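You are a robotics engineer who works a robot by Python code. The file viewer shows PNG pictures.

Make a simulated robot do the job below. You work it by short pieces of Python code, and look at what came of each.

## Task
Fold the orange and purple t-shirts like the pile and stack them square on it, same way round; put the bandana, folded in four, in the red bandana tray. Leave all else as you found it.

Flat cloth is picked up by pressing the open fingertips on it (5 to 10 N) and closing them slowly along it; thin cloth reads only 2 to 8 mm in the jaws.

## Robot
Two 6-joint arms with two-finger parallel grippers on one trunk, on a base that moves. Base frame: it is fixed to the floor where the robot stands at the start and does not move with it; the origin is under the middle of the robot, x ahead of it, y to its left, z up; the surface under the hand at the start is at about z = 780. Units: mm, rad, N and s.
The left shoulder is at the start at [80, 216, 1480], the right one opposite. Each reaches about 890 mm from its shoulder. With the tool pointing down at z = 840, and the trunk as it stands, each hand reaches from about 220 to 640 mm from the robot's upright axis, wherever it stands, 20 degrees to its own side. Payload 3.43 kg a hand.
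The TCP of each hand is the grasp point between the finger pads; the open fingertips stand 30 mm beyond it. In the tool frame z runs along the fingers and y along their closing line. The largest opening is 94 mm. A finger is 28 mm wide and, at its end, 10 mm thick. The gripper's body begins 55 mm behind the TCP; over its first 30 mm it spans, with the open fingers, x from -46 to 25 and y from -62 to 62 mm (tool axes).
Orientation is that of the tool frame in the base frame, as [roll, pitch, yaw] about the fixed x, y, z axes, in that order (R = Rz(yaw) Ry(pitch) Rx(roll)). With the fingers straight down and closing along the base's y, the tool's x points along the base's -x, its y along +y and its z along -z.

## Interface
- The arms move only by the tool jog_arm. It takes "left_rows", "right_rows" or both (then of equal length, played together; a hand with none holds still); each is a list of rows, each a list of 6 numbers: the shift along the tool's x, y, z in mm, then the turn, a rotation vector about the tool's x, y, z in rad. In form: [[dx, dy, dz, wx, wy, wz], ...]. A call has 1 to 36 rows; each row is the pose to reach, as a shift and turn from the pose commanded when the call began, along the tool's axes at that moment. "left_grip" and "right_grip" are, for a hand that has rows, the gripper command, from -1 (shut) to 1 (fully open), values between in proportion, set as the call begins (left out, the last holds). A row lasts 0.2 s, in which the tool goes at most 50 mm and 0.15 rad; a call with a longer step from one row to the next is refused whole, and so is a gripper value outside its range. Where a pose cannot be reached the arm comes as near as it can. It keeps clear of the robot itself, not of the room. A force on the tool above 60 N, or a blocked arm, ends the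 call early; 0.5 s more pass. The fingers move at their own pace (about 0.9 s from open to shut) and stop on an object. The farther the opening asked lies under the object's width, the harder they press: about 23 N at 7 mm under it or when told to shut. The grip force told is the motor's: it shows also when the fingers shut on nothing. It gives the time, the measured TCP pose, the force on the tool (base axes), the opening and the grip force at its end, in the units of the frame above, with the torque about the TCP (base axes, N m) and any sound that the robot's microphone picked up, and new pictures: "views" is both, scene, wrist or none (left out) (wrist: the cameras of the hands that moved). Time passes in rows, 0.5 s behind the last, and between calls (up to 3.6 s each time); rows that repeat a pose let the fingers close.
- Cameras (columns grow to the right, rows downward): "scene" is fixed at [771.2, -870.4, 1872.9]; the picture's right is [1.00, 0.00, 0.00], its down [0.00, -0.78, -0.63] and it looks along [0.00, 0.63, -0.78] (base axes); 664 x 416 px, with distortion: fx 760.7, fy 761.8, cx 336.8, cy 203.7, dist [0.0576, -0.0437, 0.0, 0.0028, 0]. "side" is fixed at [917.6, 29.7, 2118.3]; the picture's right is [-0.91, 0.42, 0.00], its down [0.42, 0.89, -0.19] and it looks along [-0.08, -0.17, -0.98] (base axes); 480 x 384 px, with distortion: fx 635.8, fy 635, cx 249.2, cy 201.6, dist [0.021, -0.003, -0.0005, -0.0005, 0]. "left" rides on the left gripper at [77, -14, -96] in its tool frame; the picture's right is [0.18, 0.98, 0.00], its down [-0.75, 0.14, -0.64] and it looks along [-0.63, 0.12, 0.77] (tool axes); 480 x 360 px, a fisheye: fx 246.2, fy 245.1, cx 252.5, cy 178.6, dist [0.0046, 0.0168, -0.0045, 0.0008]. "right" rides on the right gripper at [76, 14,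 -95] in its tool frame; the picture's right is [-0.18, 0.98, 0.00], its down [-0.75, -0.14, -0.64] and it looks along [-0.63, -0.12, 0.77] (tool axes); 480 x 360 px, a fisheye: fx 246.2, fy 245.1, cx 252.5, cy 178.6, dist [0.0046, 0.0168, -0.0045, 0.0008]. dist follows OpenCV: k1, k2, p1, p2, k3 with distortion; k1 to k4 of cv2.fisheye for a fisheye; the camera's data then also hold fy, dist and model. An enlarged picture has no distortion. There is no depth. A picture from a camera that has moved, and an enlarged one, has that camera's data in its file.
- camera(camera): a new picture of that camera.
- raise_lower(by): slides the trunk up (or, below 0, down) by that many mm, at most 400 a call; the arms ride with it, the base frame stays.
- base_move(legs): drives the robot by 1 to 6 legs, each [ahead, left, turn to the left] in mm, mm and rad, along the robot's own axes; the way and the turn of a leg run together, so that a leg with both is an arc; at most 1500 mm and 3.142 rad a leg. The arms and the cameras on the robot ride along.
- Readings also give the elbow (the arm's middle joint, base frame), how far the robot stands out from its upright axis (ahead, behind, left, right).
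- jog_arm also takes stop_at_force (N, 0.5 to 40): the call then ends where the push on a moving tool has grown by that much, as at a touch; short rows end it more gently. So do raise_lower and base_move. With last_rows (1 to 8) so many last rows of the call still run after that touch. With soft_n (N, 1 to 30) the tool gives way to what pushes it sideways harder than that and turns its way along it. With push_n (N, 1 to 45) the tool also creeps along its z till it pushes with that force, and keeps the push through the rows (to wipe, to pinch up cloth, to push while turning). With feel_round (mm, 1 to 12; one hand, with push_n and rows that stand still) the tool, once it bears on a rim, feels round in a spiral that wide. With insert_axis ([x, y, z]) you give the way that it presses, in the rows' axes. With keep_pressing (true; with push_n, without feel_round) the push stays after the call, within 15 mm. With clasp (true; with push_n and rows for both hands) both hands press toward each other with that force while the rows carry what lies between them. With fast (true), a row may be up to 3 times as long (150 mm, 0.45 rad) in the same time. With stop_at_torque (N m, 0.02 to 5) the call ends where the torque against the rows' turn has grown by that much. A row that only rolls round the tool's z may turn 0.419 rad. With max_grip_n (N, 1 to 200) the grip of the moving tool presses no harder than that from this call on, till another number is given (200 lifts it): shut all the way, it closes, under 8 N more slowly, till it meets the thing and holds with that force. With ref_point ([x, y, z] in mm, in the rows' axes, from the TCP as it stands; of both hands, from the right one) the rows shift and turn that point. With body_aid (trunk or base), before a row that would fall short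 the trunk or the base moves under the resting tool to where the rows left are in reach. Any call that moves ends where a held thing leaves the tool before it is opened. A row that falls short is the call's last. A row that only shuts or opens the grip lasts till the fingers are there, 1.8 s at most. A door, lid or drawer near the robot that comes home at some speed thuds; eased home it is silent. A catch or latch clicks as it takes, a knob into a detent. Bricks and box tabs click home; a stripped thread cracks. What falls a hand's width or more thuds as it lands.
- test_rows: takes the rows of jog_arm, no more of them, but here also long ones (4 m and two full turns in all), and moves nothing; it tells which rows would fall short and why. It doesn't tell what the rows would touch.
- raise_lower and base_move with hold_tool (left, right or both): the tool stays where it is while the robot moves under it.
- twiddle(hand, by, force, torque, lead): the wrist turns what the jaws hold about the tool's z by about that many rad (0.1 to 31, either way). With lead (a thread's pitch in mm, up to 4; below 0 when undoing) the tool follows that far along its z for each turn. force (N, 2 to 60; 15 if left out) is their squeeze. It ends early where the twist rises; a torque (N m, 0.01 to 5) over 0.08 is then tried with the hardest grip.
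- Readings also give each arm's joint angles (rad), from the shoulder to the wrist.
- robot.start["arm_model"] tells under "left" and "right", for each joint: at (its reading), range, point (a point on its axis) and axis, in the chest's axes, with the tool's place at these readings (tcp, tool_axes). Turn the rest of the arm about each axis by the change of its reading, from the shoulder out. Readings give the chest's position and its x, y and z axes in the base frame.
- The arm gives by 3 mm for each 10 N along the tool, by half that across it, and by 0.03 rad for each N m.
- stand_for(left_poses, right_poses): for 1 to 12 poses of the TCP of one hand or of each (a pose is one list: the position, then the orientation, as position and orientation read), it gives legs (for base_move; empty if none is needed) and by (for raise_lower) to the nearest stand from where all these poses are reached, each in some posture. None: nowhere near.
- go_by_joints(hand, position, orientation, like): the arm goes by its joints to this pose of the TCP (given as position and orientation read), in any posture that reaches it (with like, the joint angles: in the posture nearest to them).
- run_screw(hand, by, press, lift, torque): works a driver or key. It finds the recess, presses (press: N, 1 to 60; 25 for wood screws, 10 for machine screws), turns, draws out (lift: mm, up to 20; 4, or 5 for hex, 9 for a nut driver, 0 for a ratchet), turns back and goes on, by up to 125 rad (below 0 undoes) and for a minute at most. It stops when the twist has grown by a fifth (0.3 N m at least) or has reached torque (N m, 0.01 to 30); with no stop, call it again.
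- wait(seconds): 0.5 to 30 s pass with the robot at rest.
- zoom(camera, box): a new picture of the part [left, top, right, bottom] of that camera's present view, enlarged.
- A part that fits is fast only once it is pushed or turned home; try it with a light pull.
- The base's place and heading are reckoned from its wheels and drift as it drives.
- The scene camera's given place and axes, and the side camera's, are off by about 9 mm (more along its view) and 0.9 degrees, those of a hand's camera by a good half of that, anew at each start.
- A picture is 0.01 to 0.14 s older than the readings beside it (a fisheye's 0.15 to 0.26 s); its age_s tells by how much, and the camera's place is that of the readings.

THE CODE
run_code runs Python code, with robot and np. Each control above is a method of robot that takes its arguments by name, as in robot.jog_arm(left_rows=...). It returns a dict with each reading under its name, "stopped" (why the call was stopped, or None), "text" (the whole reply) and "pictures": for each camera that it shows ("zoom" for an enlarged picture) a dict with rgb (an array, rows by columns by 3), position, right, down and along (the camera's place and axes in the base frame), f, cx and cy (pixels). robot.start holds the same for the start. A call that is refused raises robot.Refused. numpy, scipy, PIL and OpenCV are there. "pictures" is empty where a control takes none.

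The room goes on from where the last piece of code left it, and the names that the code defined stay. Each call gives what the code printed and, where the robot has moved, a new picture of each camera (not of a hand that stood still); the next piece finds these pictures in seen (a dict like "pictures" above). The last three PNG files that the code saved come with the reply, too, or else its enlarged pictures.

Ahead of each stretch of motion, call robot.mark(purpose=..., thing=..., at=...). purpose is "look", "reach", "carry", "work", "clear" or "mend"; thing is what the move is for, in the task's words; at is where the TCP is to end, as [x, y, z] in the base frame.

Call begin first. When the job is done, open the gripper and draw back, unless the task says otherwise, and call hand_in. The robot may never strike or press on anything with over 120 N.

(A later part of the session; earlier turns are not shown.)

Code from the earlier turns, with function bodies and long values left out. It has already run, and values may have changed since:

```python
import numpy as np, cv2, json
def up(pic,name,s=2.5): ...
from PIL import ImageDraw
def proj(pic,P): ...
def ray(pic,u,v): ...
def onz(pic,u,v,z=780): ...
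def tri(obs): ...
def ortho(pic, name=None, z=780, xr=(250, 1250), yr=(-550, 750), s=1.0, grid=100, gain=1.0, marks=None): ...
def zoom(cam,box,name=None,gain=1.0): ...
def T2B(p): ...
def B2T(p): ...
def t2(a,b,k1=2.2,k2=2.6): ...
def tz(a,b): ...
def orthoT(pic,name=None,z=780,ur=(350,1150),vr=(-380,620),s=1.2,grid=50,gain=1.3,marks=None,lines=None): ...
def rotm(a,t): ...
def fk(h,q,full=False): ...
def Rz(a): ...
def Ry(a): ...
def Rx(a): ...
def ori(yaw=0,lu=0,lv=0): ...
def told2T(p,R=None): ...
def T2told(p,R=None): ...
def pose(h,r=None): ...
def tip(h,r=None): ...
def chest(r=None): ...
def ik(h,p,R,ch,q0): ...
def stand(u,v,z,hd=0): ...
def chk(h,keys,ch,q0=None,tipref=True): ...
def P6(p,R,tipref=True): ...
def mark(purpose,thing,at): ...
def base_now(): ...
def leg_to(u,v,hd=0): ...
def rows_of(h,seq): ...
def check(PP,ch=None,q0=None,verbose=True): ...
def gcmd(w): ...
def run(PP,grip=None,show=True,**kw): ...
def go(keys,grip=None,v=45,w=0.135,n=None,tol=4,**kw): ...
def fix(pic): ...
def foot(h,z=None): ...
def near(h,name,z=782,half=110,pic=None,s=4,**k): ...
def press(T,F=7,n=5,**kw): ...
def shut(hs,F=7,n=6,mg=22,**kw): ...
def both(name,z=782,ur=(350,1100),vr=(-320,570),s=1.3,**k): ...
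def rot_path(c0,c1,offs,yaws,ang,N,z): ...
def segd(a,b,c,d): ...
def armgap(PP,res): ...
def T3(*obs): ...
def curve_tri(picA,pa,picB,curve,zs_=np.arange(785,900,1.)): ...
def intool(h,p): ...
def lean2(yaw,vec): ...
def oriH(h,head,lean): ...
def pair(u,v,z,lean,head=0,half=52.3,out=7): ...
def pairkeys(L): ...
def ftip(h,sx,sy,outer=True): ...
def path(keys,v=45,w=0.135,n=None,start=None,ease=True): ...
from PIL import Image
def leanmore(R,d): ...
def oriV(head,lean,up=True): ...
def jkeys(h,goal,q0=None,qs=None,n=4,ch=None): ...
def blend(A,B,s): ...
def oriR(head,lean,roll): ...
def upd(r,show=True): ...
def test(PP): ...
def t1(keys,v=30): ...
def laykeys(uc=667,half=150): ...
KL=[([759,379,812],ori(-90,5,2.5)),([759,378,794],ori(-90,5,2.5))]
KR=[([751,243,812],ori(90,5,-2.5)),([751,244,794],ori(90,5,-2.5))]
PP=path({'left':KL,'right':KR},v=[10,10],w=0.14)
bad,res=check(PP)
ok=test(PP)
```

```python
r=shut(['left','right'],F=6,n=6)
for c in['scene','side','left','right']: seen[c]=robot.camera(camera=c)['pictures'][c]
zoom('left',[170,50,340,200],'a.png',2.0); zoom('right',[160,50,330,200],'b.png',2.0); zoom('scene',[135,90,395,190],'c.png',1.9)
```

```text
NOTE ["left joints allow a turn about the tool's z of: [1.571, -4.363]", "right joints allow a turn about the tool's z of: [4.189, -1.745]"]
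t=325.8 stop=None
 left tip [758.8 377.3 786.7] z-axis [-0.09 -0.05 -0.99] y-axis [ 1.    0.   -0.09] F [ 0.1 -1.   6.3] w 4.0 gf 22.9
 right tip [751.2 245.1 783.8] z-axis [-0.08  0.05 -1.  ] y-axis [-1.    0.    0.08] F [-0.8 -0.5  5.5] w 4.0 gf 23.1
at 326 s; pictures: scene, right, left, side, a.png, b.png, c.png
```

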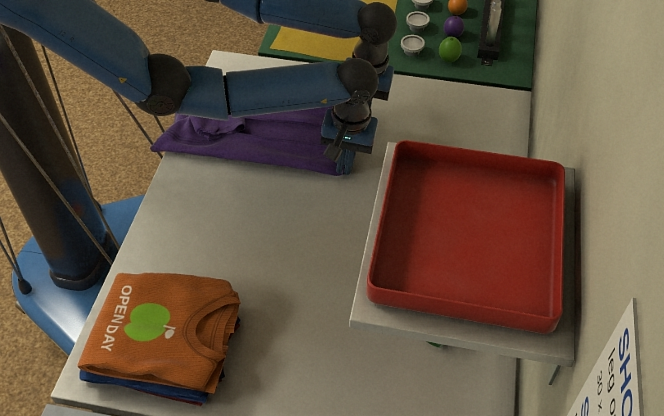

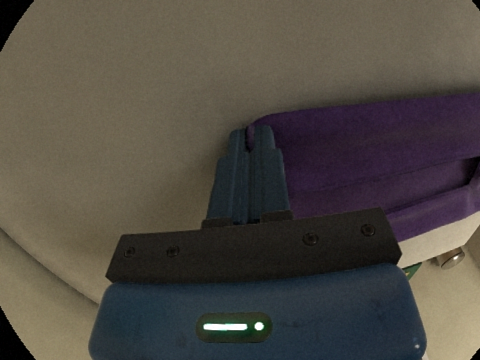

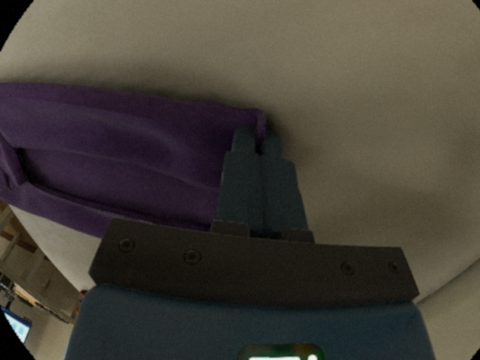

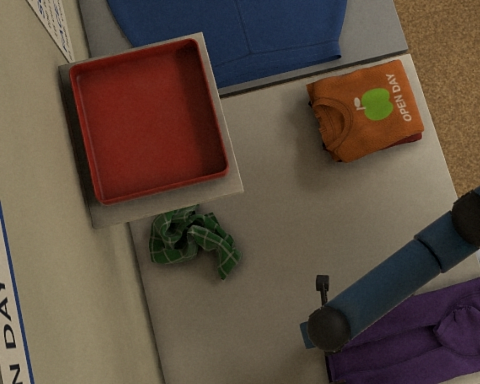

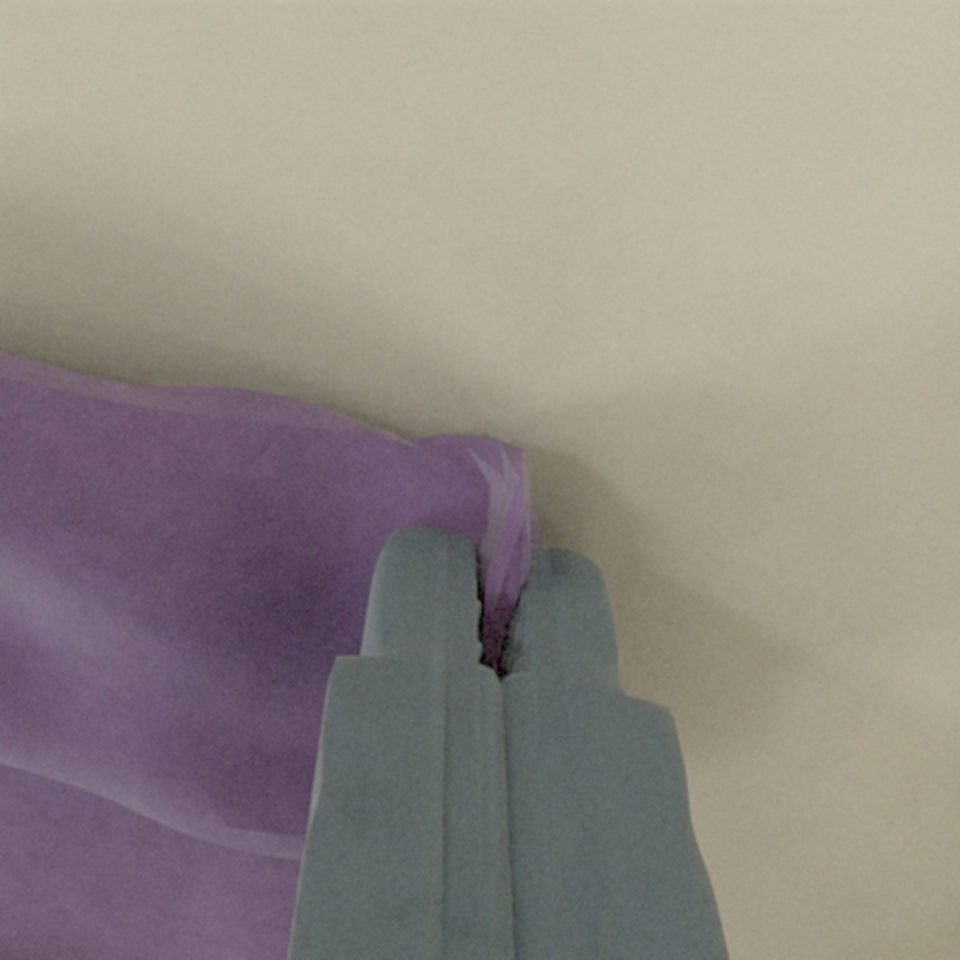

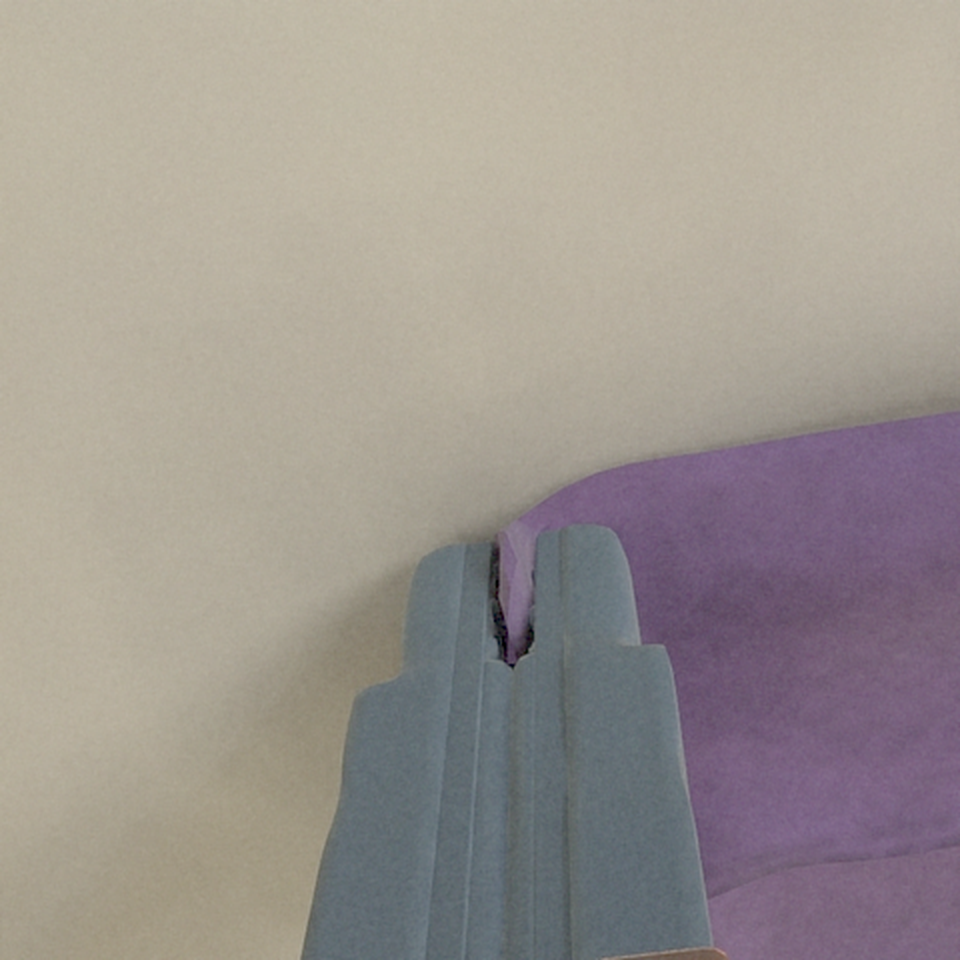

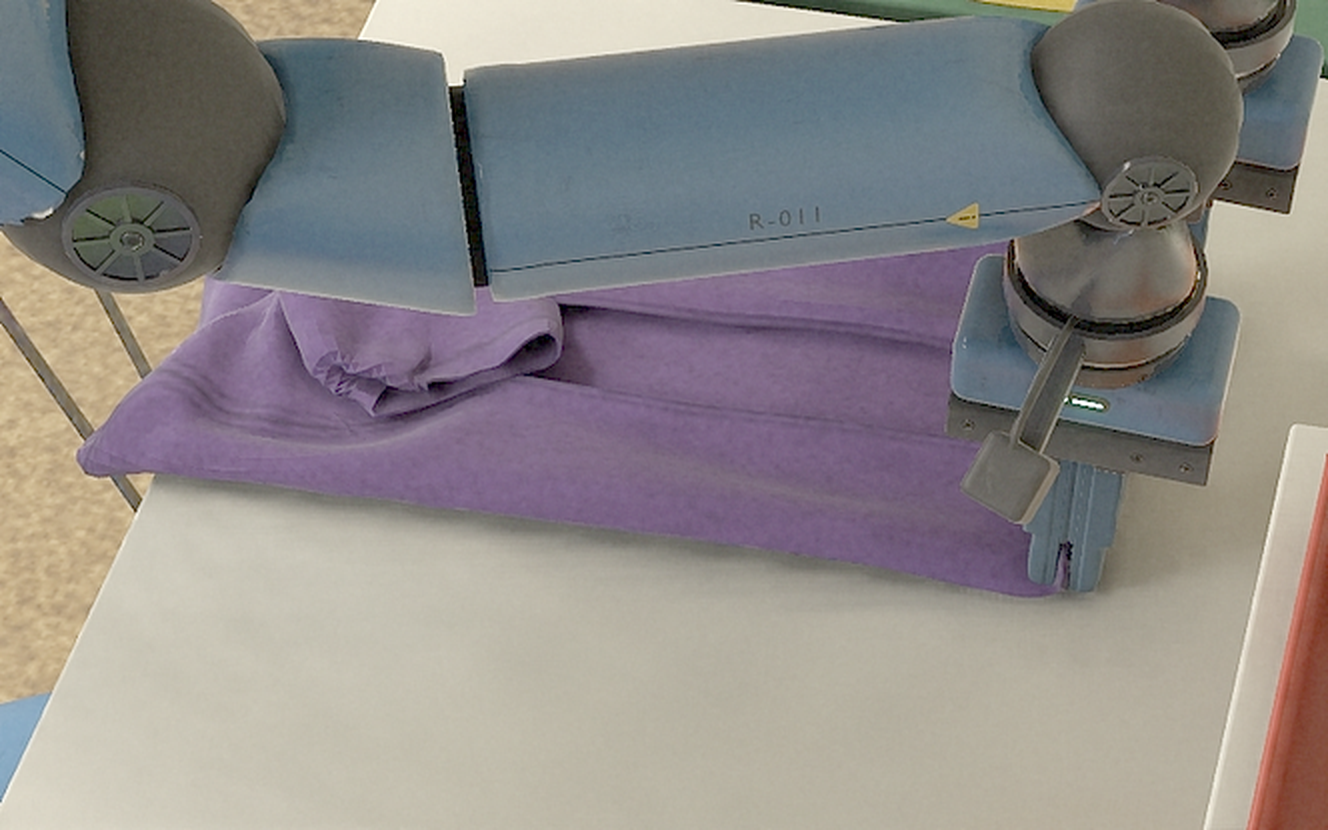

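```python
def emul(keys,B,z):
    b=base_now(); d=np.array([b[0]-B[0],b[1]-B[1],chest()[0][2]-z])
    K={h:[(np.array(p)+d,R) for p,R in ks] for h,ks in keys.items()}
    PP={h:[(p-30*R[:,2],R) for p,R in ks] for h,ks in K.items()}
    t=robot.test_rows(**{h+'_rows':rows_of(h,s) for h,s in PP.items()})['text']
    return t[:330]
VC=311.2
seq=[(590,VC,920,32,0,66,3),(460,VC,880,48,0,66,3),(407,VC,803,56,0,66,3),(350,VC,800,62,0,70,3),(350,VC,785,68,0,70,3),(393,VC,785,68,0,70,3)]
for B,z in[((-55,311),1351),((-100,311),1351),((-100,311),1280),((-140,311),1351)]:
    print(B,z,emul(pairkeys(seq),B,z))
print(chest()[0])
```

```text
(-55, 311) 1351 every row is in reach
(-100, 311) 1351 every row is in reach
(-100, 311) 1280 every row is in reach
(-140, 311) 1351 every row is in reach
[ 192.93045945  261.39357175 1350.8       ]
at 326 s; pictures: scene, side
```

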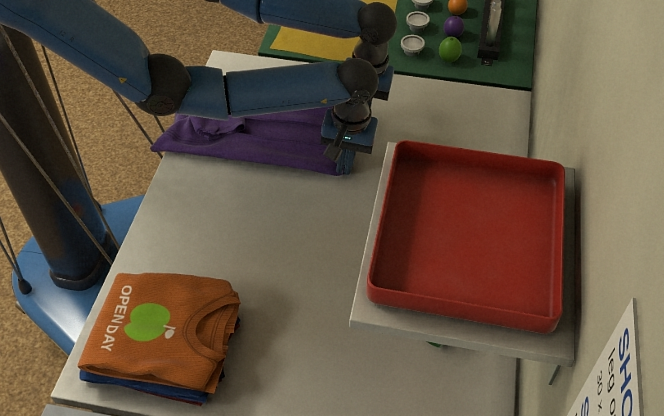

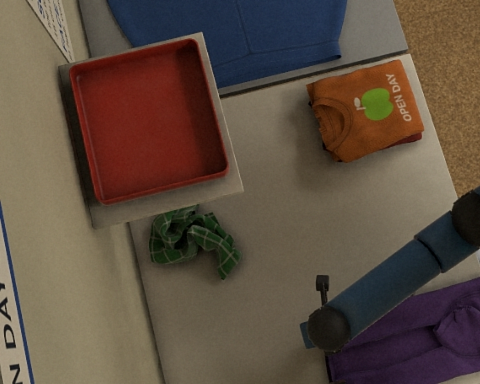

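```python
def two(L,vl=377.5,vr=245,sk=0):
    return {'left':[([u+s,vl,z],ori(-90,lu,3)) for u,z,lu,s in L],'right':[([u-s,vr,z],ori(90,lu,-3)) for u,z,lu,s in L]}
mark('work','purple t-shirt',[407,311,803])
PP=path(two([(742,832,-4,3.5),(695,888,-16,2.5),(600,918,-32,0)]),v=32,w=0.12); bad,res=check(PP); ok=test(PP)
if ok and bad<3:
    r=run(PP,grip={'left':0,'right':0},max_grip_n=200)
    if min(r['left_gripper_width'],r['right_gripper_width'])>1.5 and abs(tip('left')[0]-600)<10:
        r=upd(robot.base_move(legs=[leg_to(-45,311,0)],hold_tool='both')); print(base_now())
    zoom('scene',[135,50,395,190],'c.png',1.9)
```

```text
left rows 9 max err 0.0 at 7 elbow zmin 987 qmin [-0.41 -0.31  1.28 -0.17 -1.79 -1.38] qmax [-0.17  0.41  2.39  0.06 -1.54 -1.2 ]
right rows 9 max err 0.0 at 8 elbow zmin 987 qmin [-0.75 -0.14  1.17 -0.33 -1.77 -1.19] qmax [-0.38  0.48  2.25  0.06 -1.64 -0.93]
min wrist dist 156, tcp dist 135
TEST: every row is in reach
NOTE ["left joints allow a turn about the tool's z of: [1.745, -4.189]", "right joints allow a turn about the tool's z of: [3.84, -1.92]"]
t=328.6 stop=None
 left tip [599.3 377.6 914.9] z-axis [ 0.53 -0.05 -0.85] y-axis [0.85 0.01 0.53] F [ 0.  -1.9  0.9] w 3.6 gf 22.7
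 right tip [599.5 243.8 915. ] z-axis [ 0.53  0.05 -0.85] y-axis [-0.85  0.01 -0.53] F [ 0.5 -0.1  2.7] w 4.0 gf 22.8
t=334.3 stop=None
 left tip [598.3 377.4 914.6] z-axis [ 0.53 -0.05 -0.85] y-axis [0.85 0.01 0.53] F [ 1.3 -1.7 -0.8] w 3.6 gf 22.9
 right tip [599.3 244.1 914.3] z-axis [ 0.53  0.05 -0.85] y-axis [-0.85  0.01 -0.53] F [-1.   1.8  0.6] w 4.0 gf 23.3
[-47.25480197 311.25137153   0.5024217 ]
at 334 s; pictures: scene, right, left, side, c.png
```

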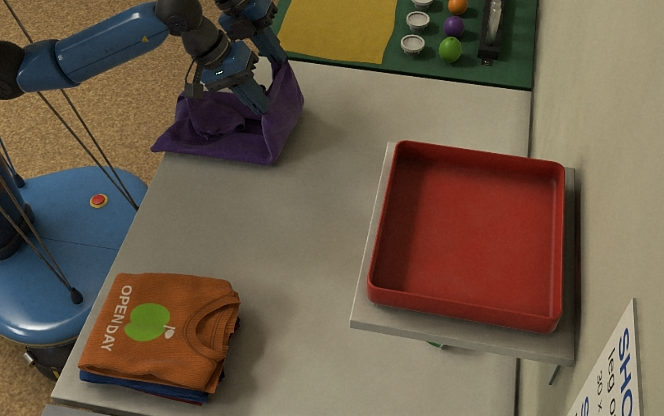

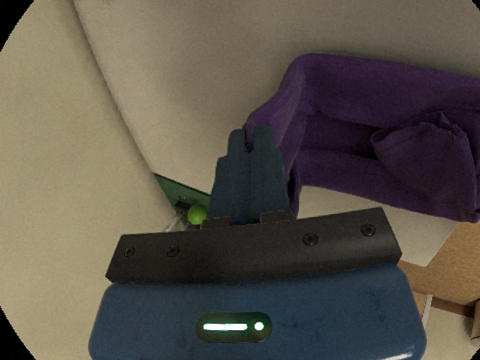

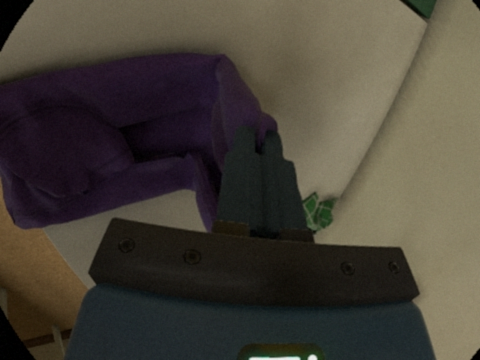

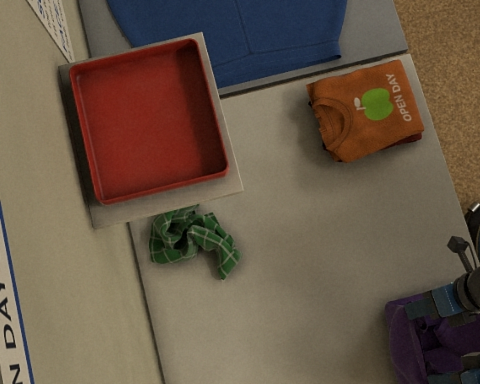

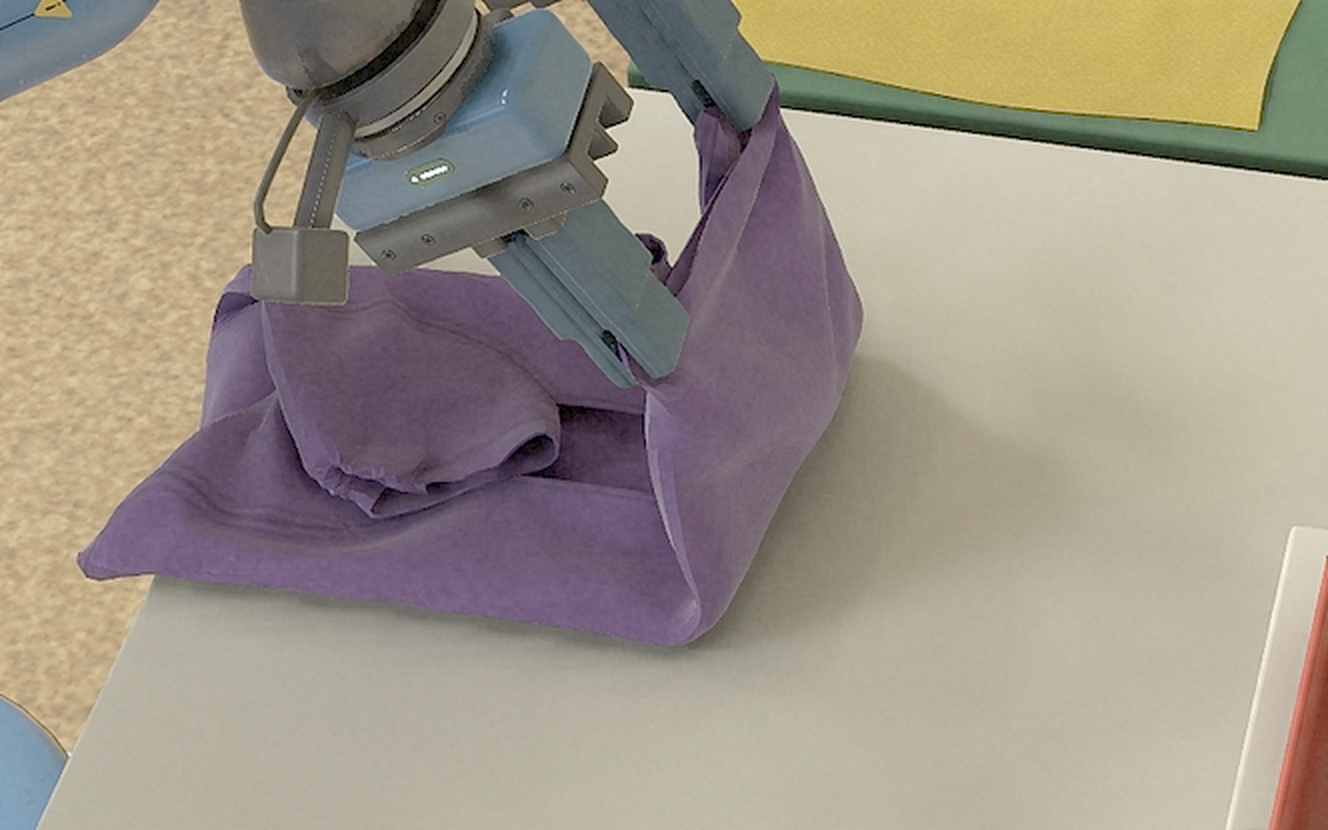

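```python
def overlay(cam,box,name,gain=1.7,pts=None):
    p=zoom(cam,box,name,gain); p=fix(p) if cam in('left','right') else p
    I=Image.open(name).convert('RGB'); k=I.width/p['rgb'].shape[1]; dr=ImageDraw.Draw(I)
    for h in('left','right'):
        for L in foot(h): dr.line([tuple(proj(p,T2B(q))*k+(k-1)/2) for q in L],fill=(0,255,0))
    for L in (pts or []): dr.line([tuple(proj(p,T2B(np.array(q,float)))*k+(k-1)/2) for q in L],fill=(255,0,255))
    I.save(name); return p
overlay('scene',[215,40,315,130],'a.png'); overlay('side',[390,280,480,384],'b.png')
orthoT(fix(seen['right']),'c.png',z=782,ur=(360,680),vr=(180,440),s=2.6,grid=20,gain=1.8)
```

```text
at 334 s; pictures: a.png, b.png, c.png
```

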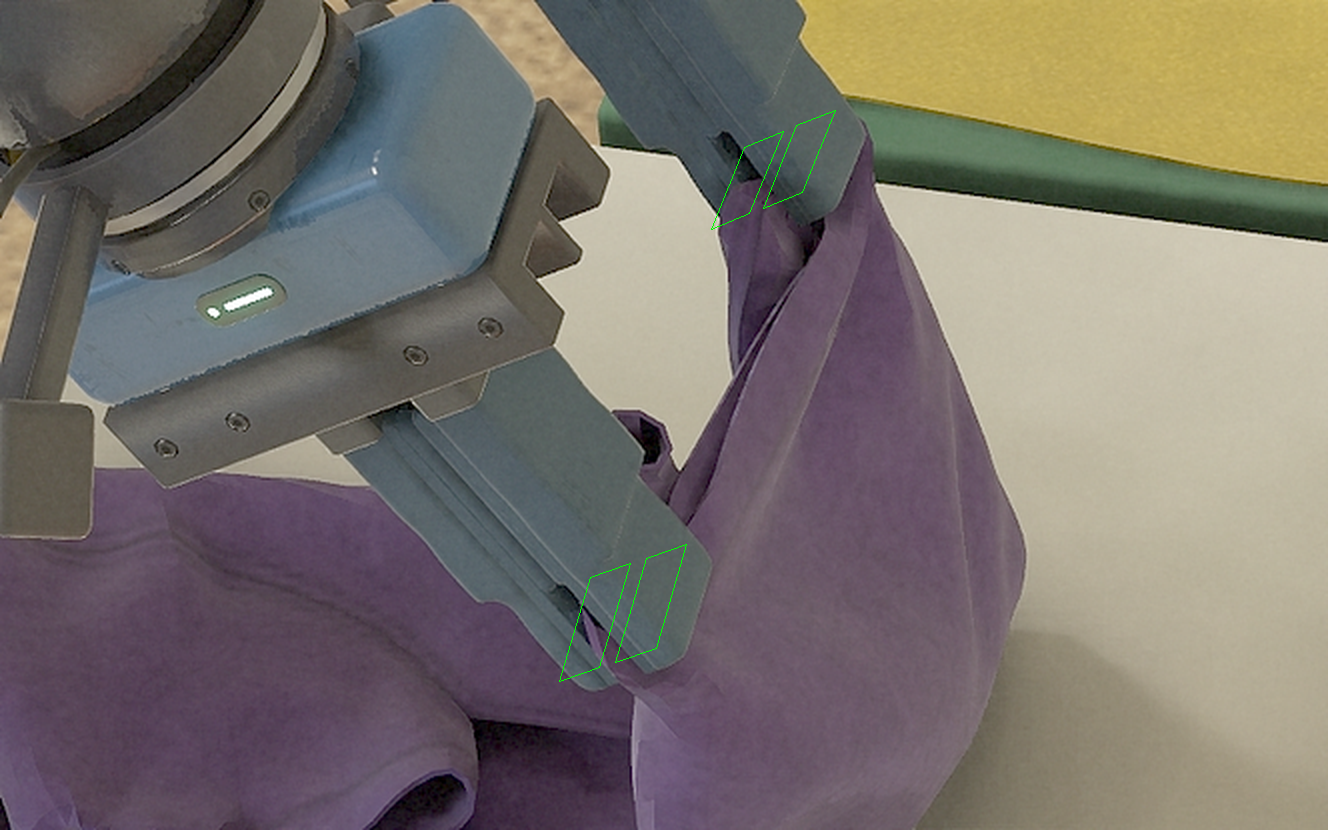

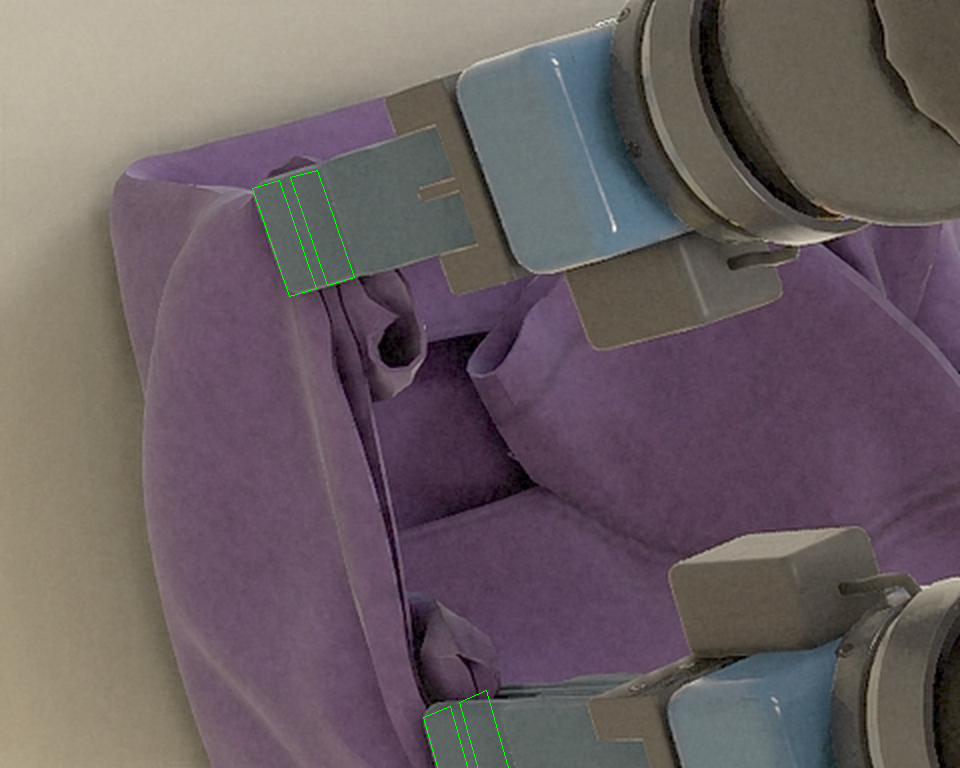

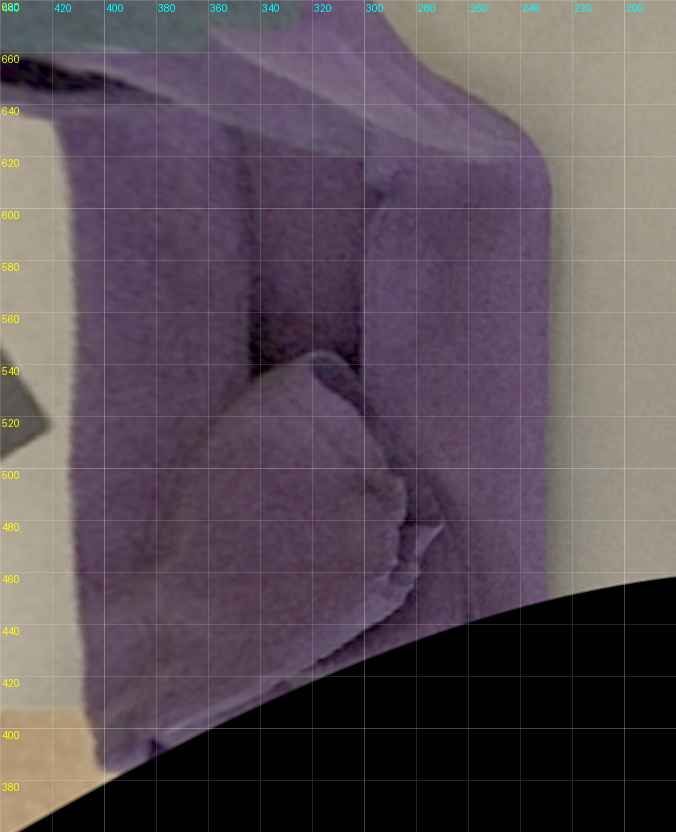

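```python
PP=path(two([(520,912,-42,-1),(455,872,-51,-2),(421,830,-57,-3),(407,806,-62,-3)]),v=[32,32,26,16],w=0.12); bad,res=check(PP); ok=test(PP)
if ok and bad<3:
    r=run(PP)
    zoom('scene',[125,70,305,185],'a.png',1.9); zoom('left',[100,20,400,230],'b.png',2.0); zoom('right',[90,20,390,230],'c.png',2.0)
```

```text
left rows 11 max err 0.0 at 10 elbow zmin 987 qmin [-0.7  -0.36  1.72 -0.97 -1.41 -1.28] qmax [-0.32  0.28  2.02 -0.13 -0.69 -0.34]
right rows 11 max err 0.0 at 10 elbow zmin 987 qmin [-0.7  -0.35  1.72 -0.98 -1.41 -1.27] qmax [-0.32  0.28  2.01 -0.13 -0.71 -0.33]
min wrist dist 153, tcp dist 135
TEST: every row is in reach
NOTE ["left joints allow a turn about the tool's z of: [2.618, -3.316]", "right joints allow a turn about the tool's z of: [3.316, -2.618]"]
t=337.7 stop=None
 left tip [404.6 377.2 806.5] z-axis [ 0.88 -0.05 -0.47] y-axis [0.47 0.03 0.88] F [ 0.8 -2.1  0.1] w 3.6 gf 22.5
 right tip [410.  244.2 805.7] z-axis [ 0.88  0.04 -0.47] y-axis [-0.47  0.03 -0.88] F [ 0.2 -0.1  2.7] w 4.0 gf 22.7
at 338 s; pictures: scene, right, left, side, a.png, b.png, c.png
```

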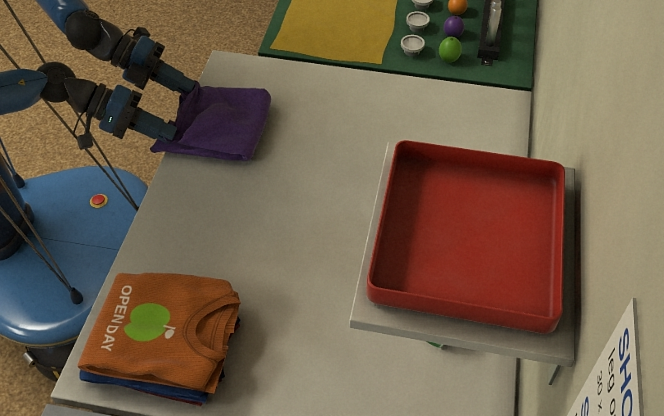

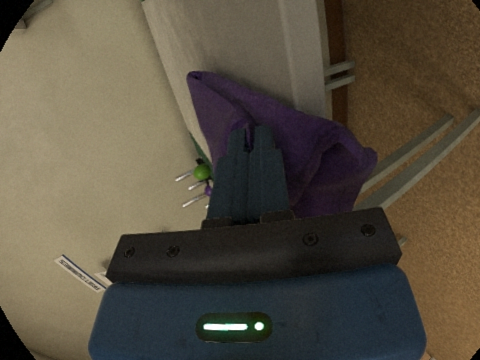

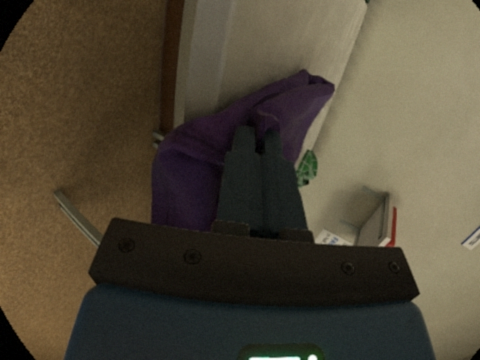

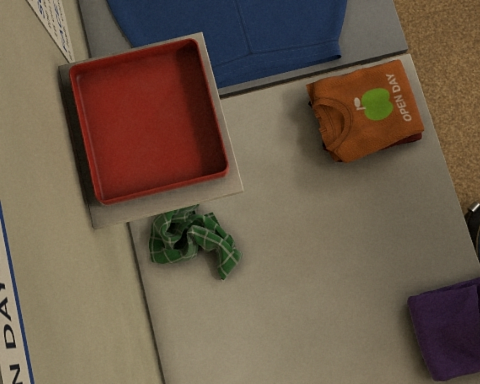

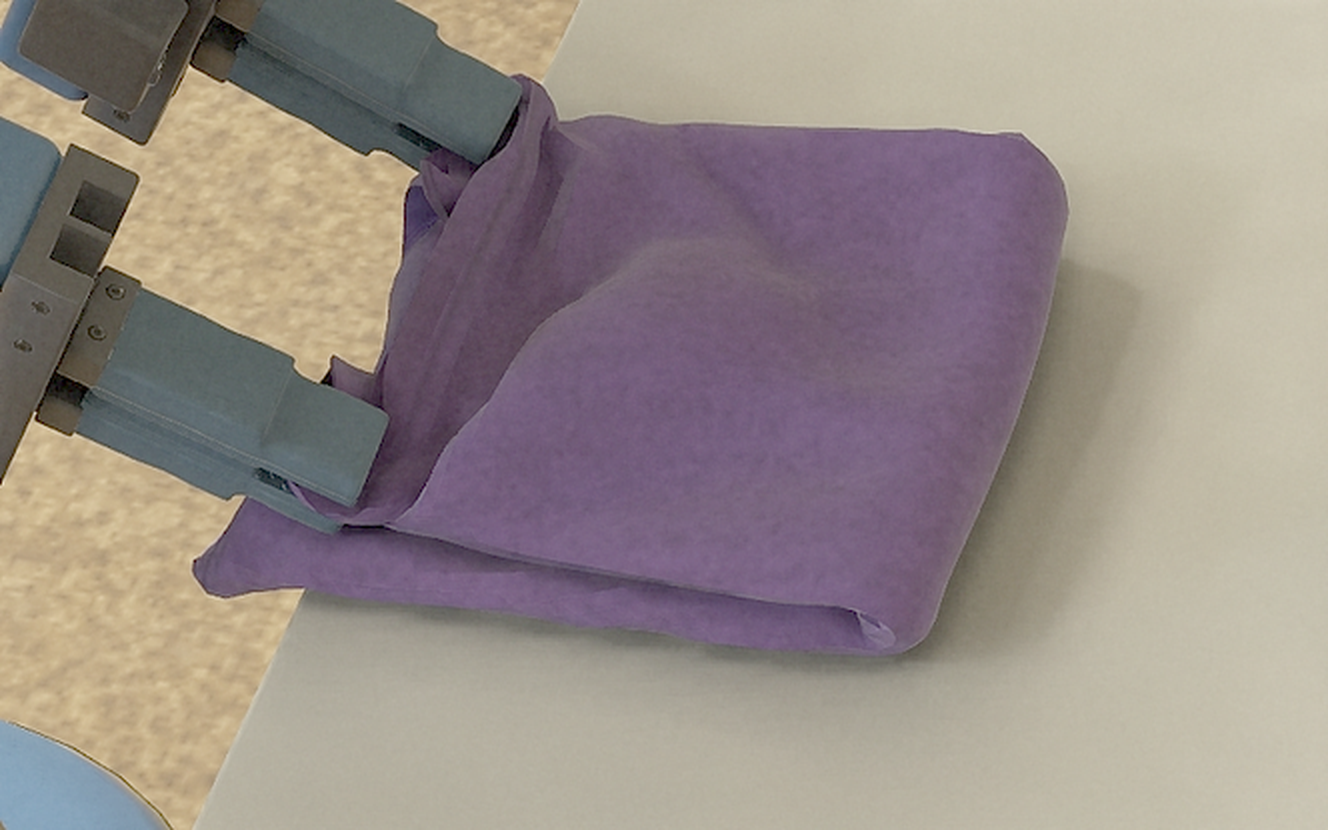

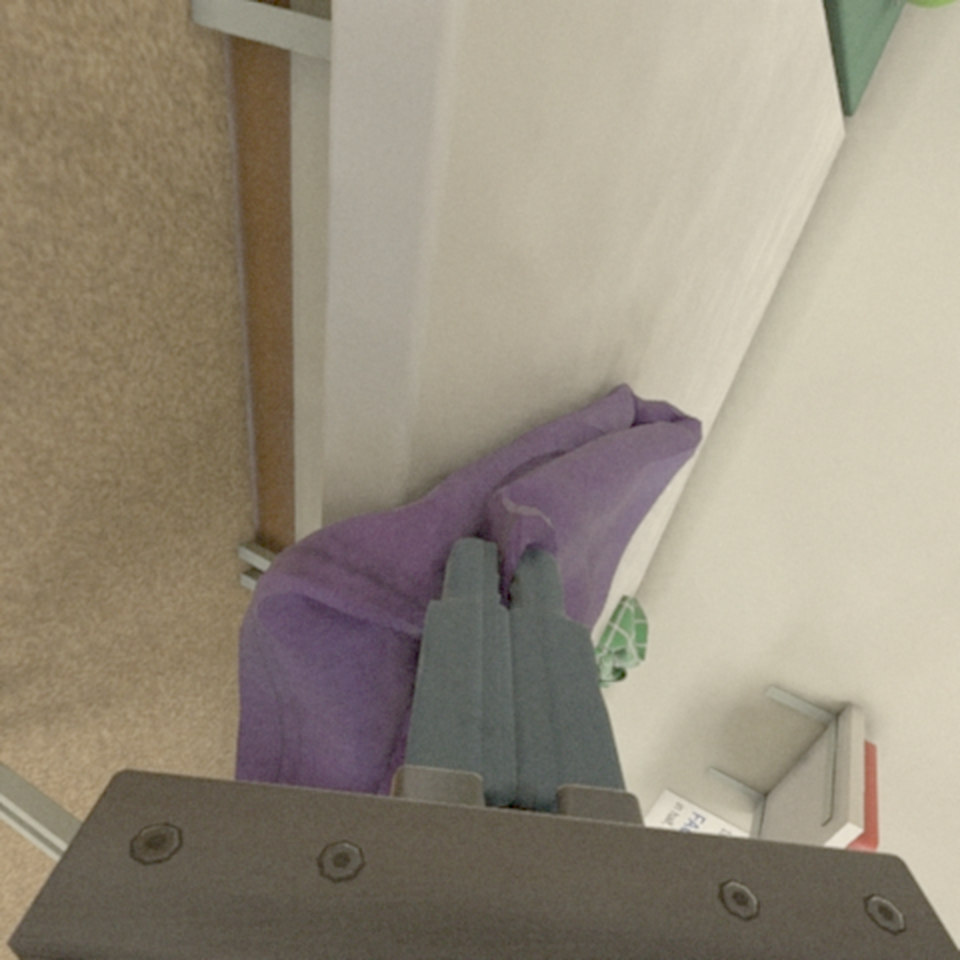

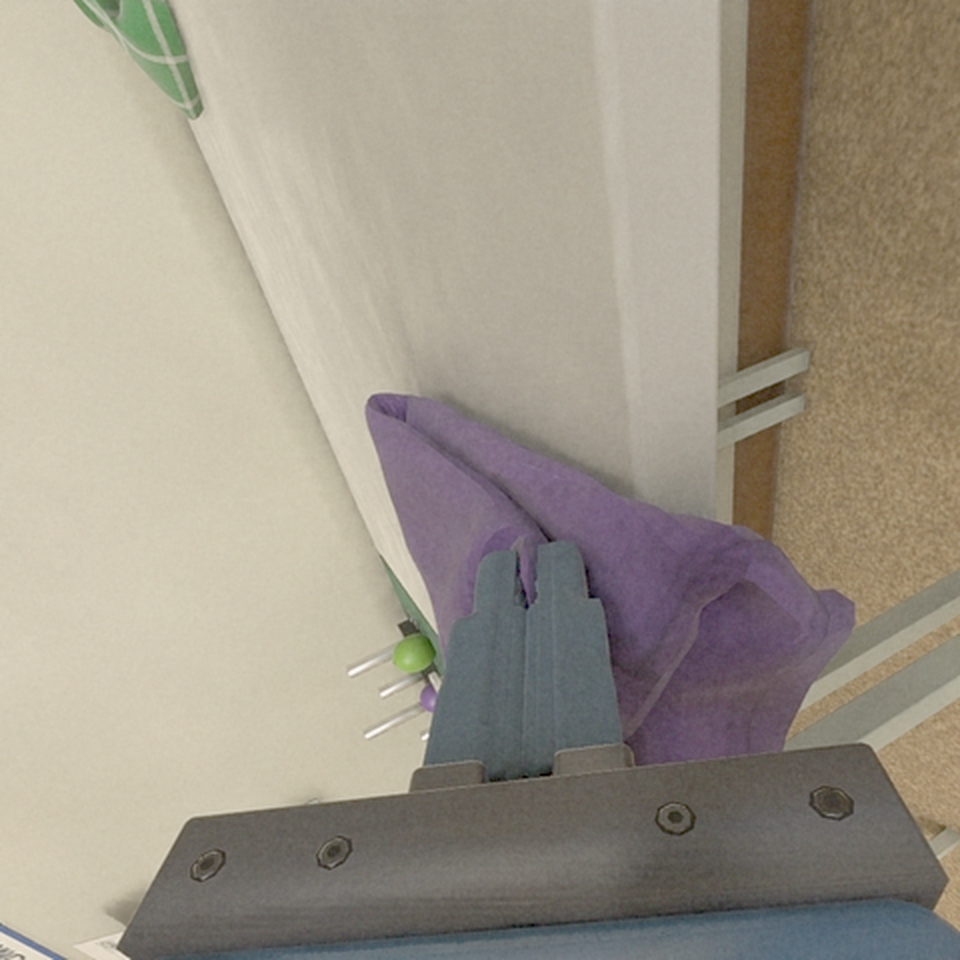

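```python
sa=zoom('scene',[125,60,305,185]); da=zoom('side',[390,265,480,384],'c.png',1.9)
orthoT(sa,'a.png',z=792,ur=(340,620),vr=(190,440),s=3,grid=20,gain=1.8); orthoT(da,'b.png',z=795,ur=(340,620),vr=(190,440),s=3,grid=20,gain=1.8)
```

```text
at 338 s; pictures: c.png, a.png, b.png
```

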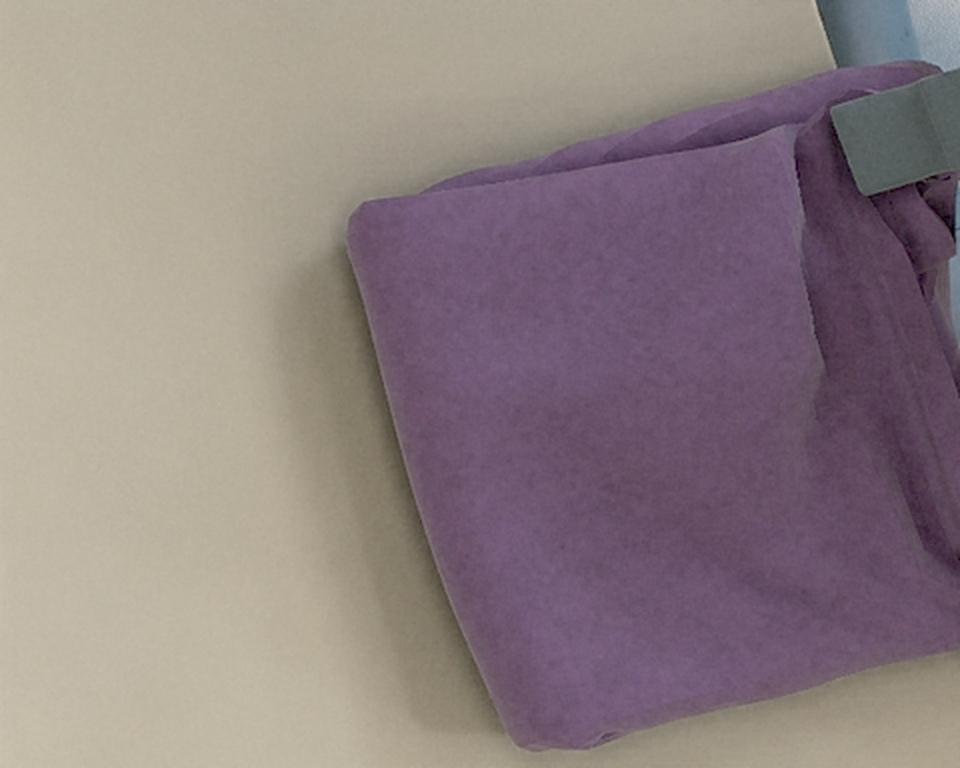

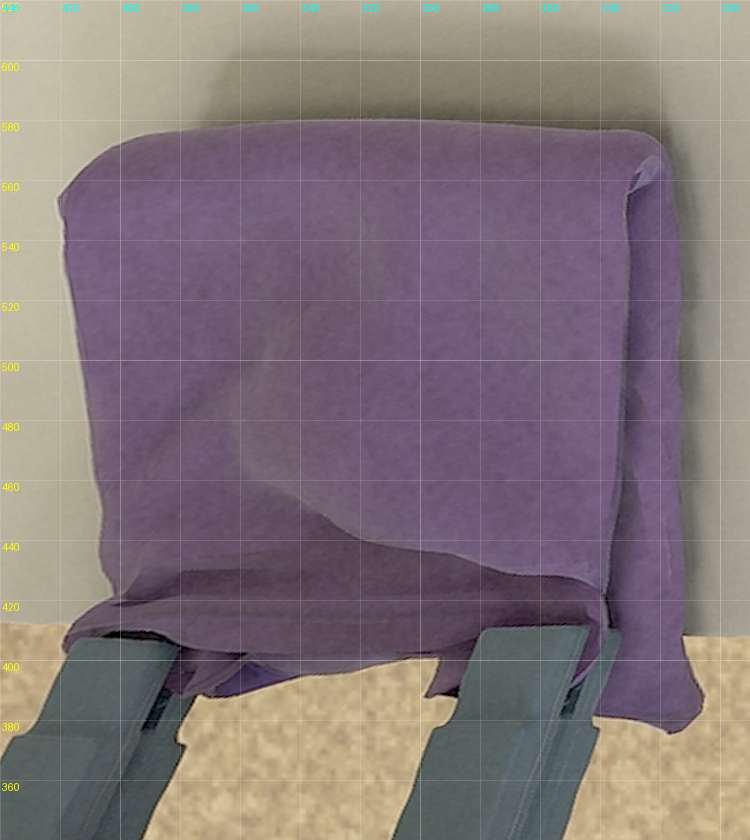

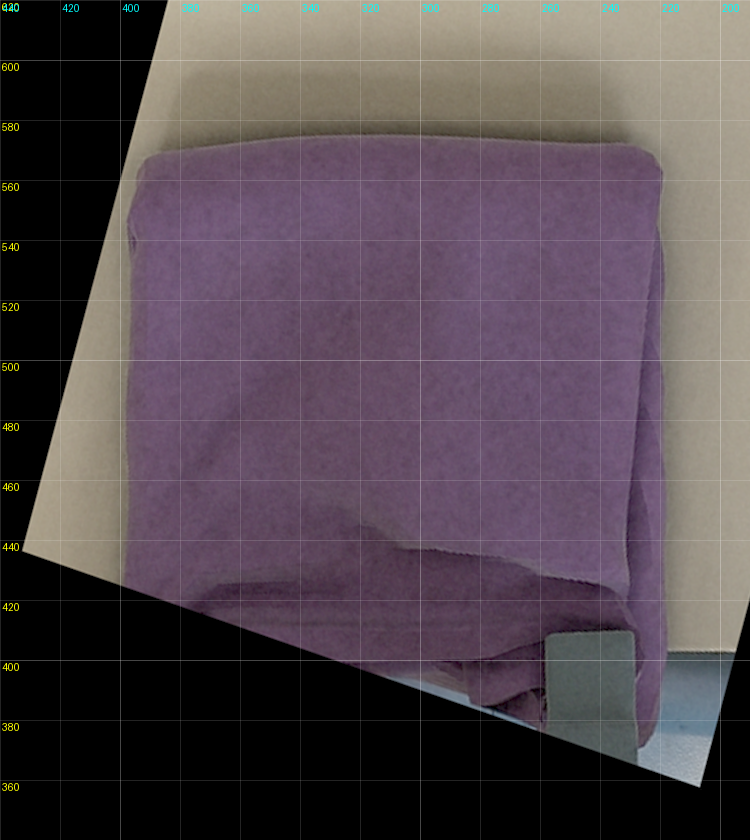

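```python
PP=path(two([(403,805,-62,-3)],vl=373.5,vr=240),v=6); r=run(PP,show=False)
K=two([(400,814,-64,-2),(385,818,-68,-1),(352,815,-74,0),(342,785,-82,0)],vl=376,vr=240)
PP=path(K,v=[6,14,24,24],w=0.12); bad,res=check(PP); ok=test(PP)
if ok and bad<3:
    mark('reach','purple t-shirt',[342,308,785])
    r=run(PP,grip={'left':38,'right':38})
    zoom('scene',[115,70,295,185],'a.png',1.9); la=fix(zoom('left',[120,20,400,230],'b.png',2.0)); ra=fix(zoom('right',[100,20,380,230],'c.png',2.0))
```

```text
NOTE ["left joints allow a turn about the tool's z of: [2.618, -3.316]", "right joints allow a turn about the tool's z of: [3.316, -2.618]"]
left rows 7 max err 0.0 at 5 elbow zmin 1000 qmin [-1.07 -0.45  1.46 -1.72 -1.02 -0.31] qmax [-0.72 -0.37  1.8  -1.   -0.71  0.54]
right rows 7 max err 0.0 at 1 elbow zmin 1000 qmin [-1.07 -0.46  1.46 -1.71 -1.04 -0.34] qmax [-0.69 -0.37  1.8  -0.98 -0.7   0.53]
min wrist dist 153, tcp dist 137
TEST: every row is in reach
NOTE ["left joints allow a turn about the tool's z of: [3.491, -2.443]", "right joints allow a turn about the tool's z of: [2.443, -3.491]"]
t=341.2 stop=None
 left tip [342.8 375.5 784.7] z-axis [ 0.99 -0.03 -0.14] y-axis [0.14 0.04 0.99] F [ 0.7 -3.7  1.3] w 37.4 gf 0.0
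 right tip [341.9 241.7 784.7] z-axis [ 0.99  0.03 -0.13] y-axis [-0.13  0.04 -0.99] F [-0.7 -1.   2.2] w 38.2 gf 0.1
at 341 s; pictures: scene, right, left, side, a.png, b.png, c.png
```

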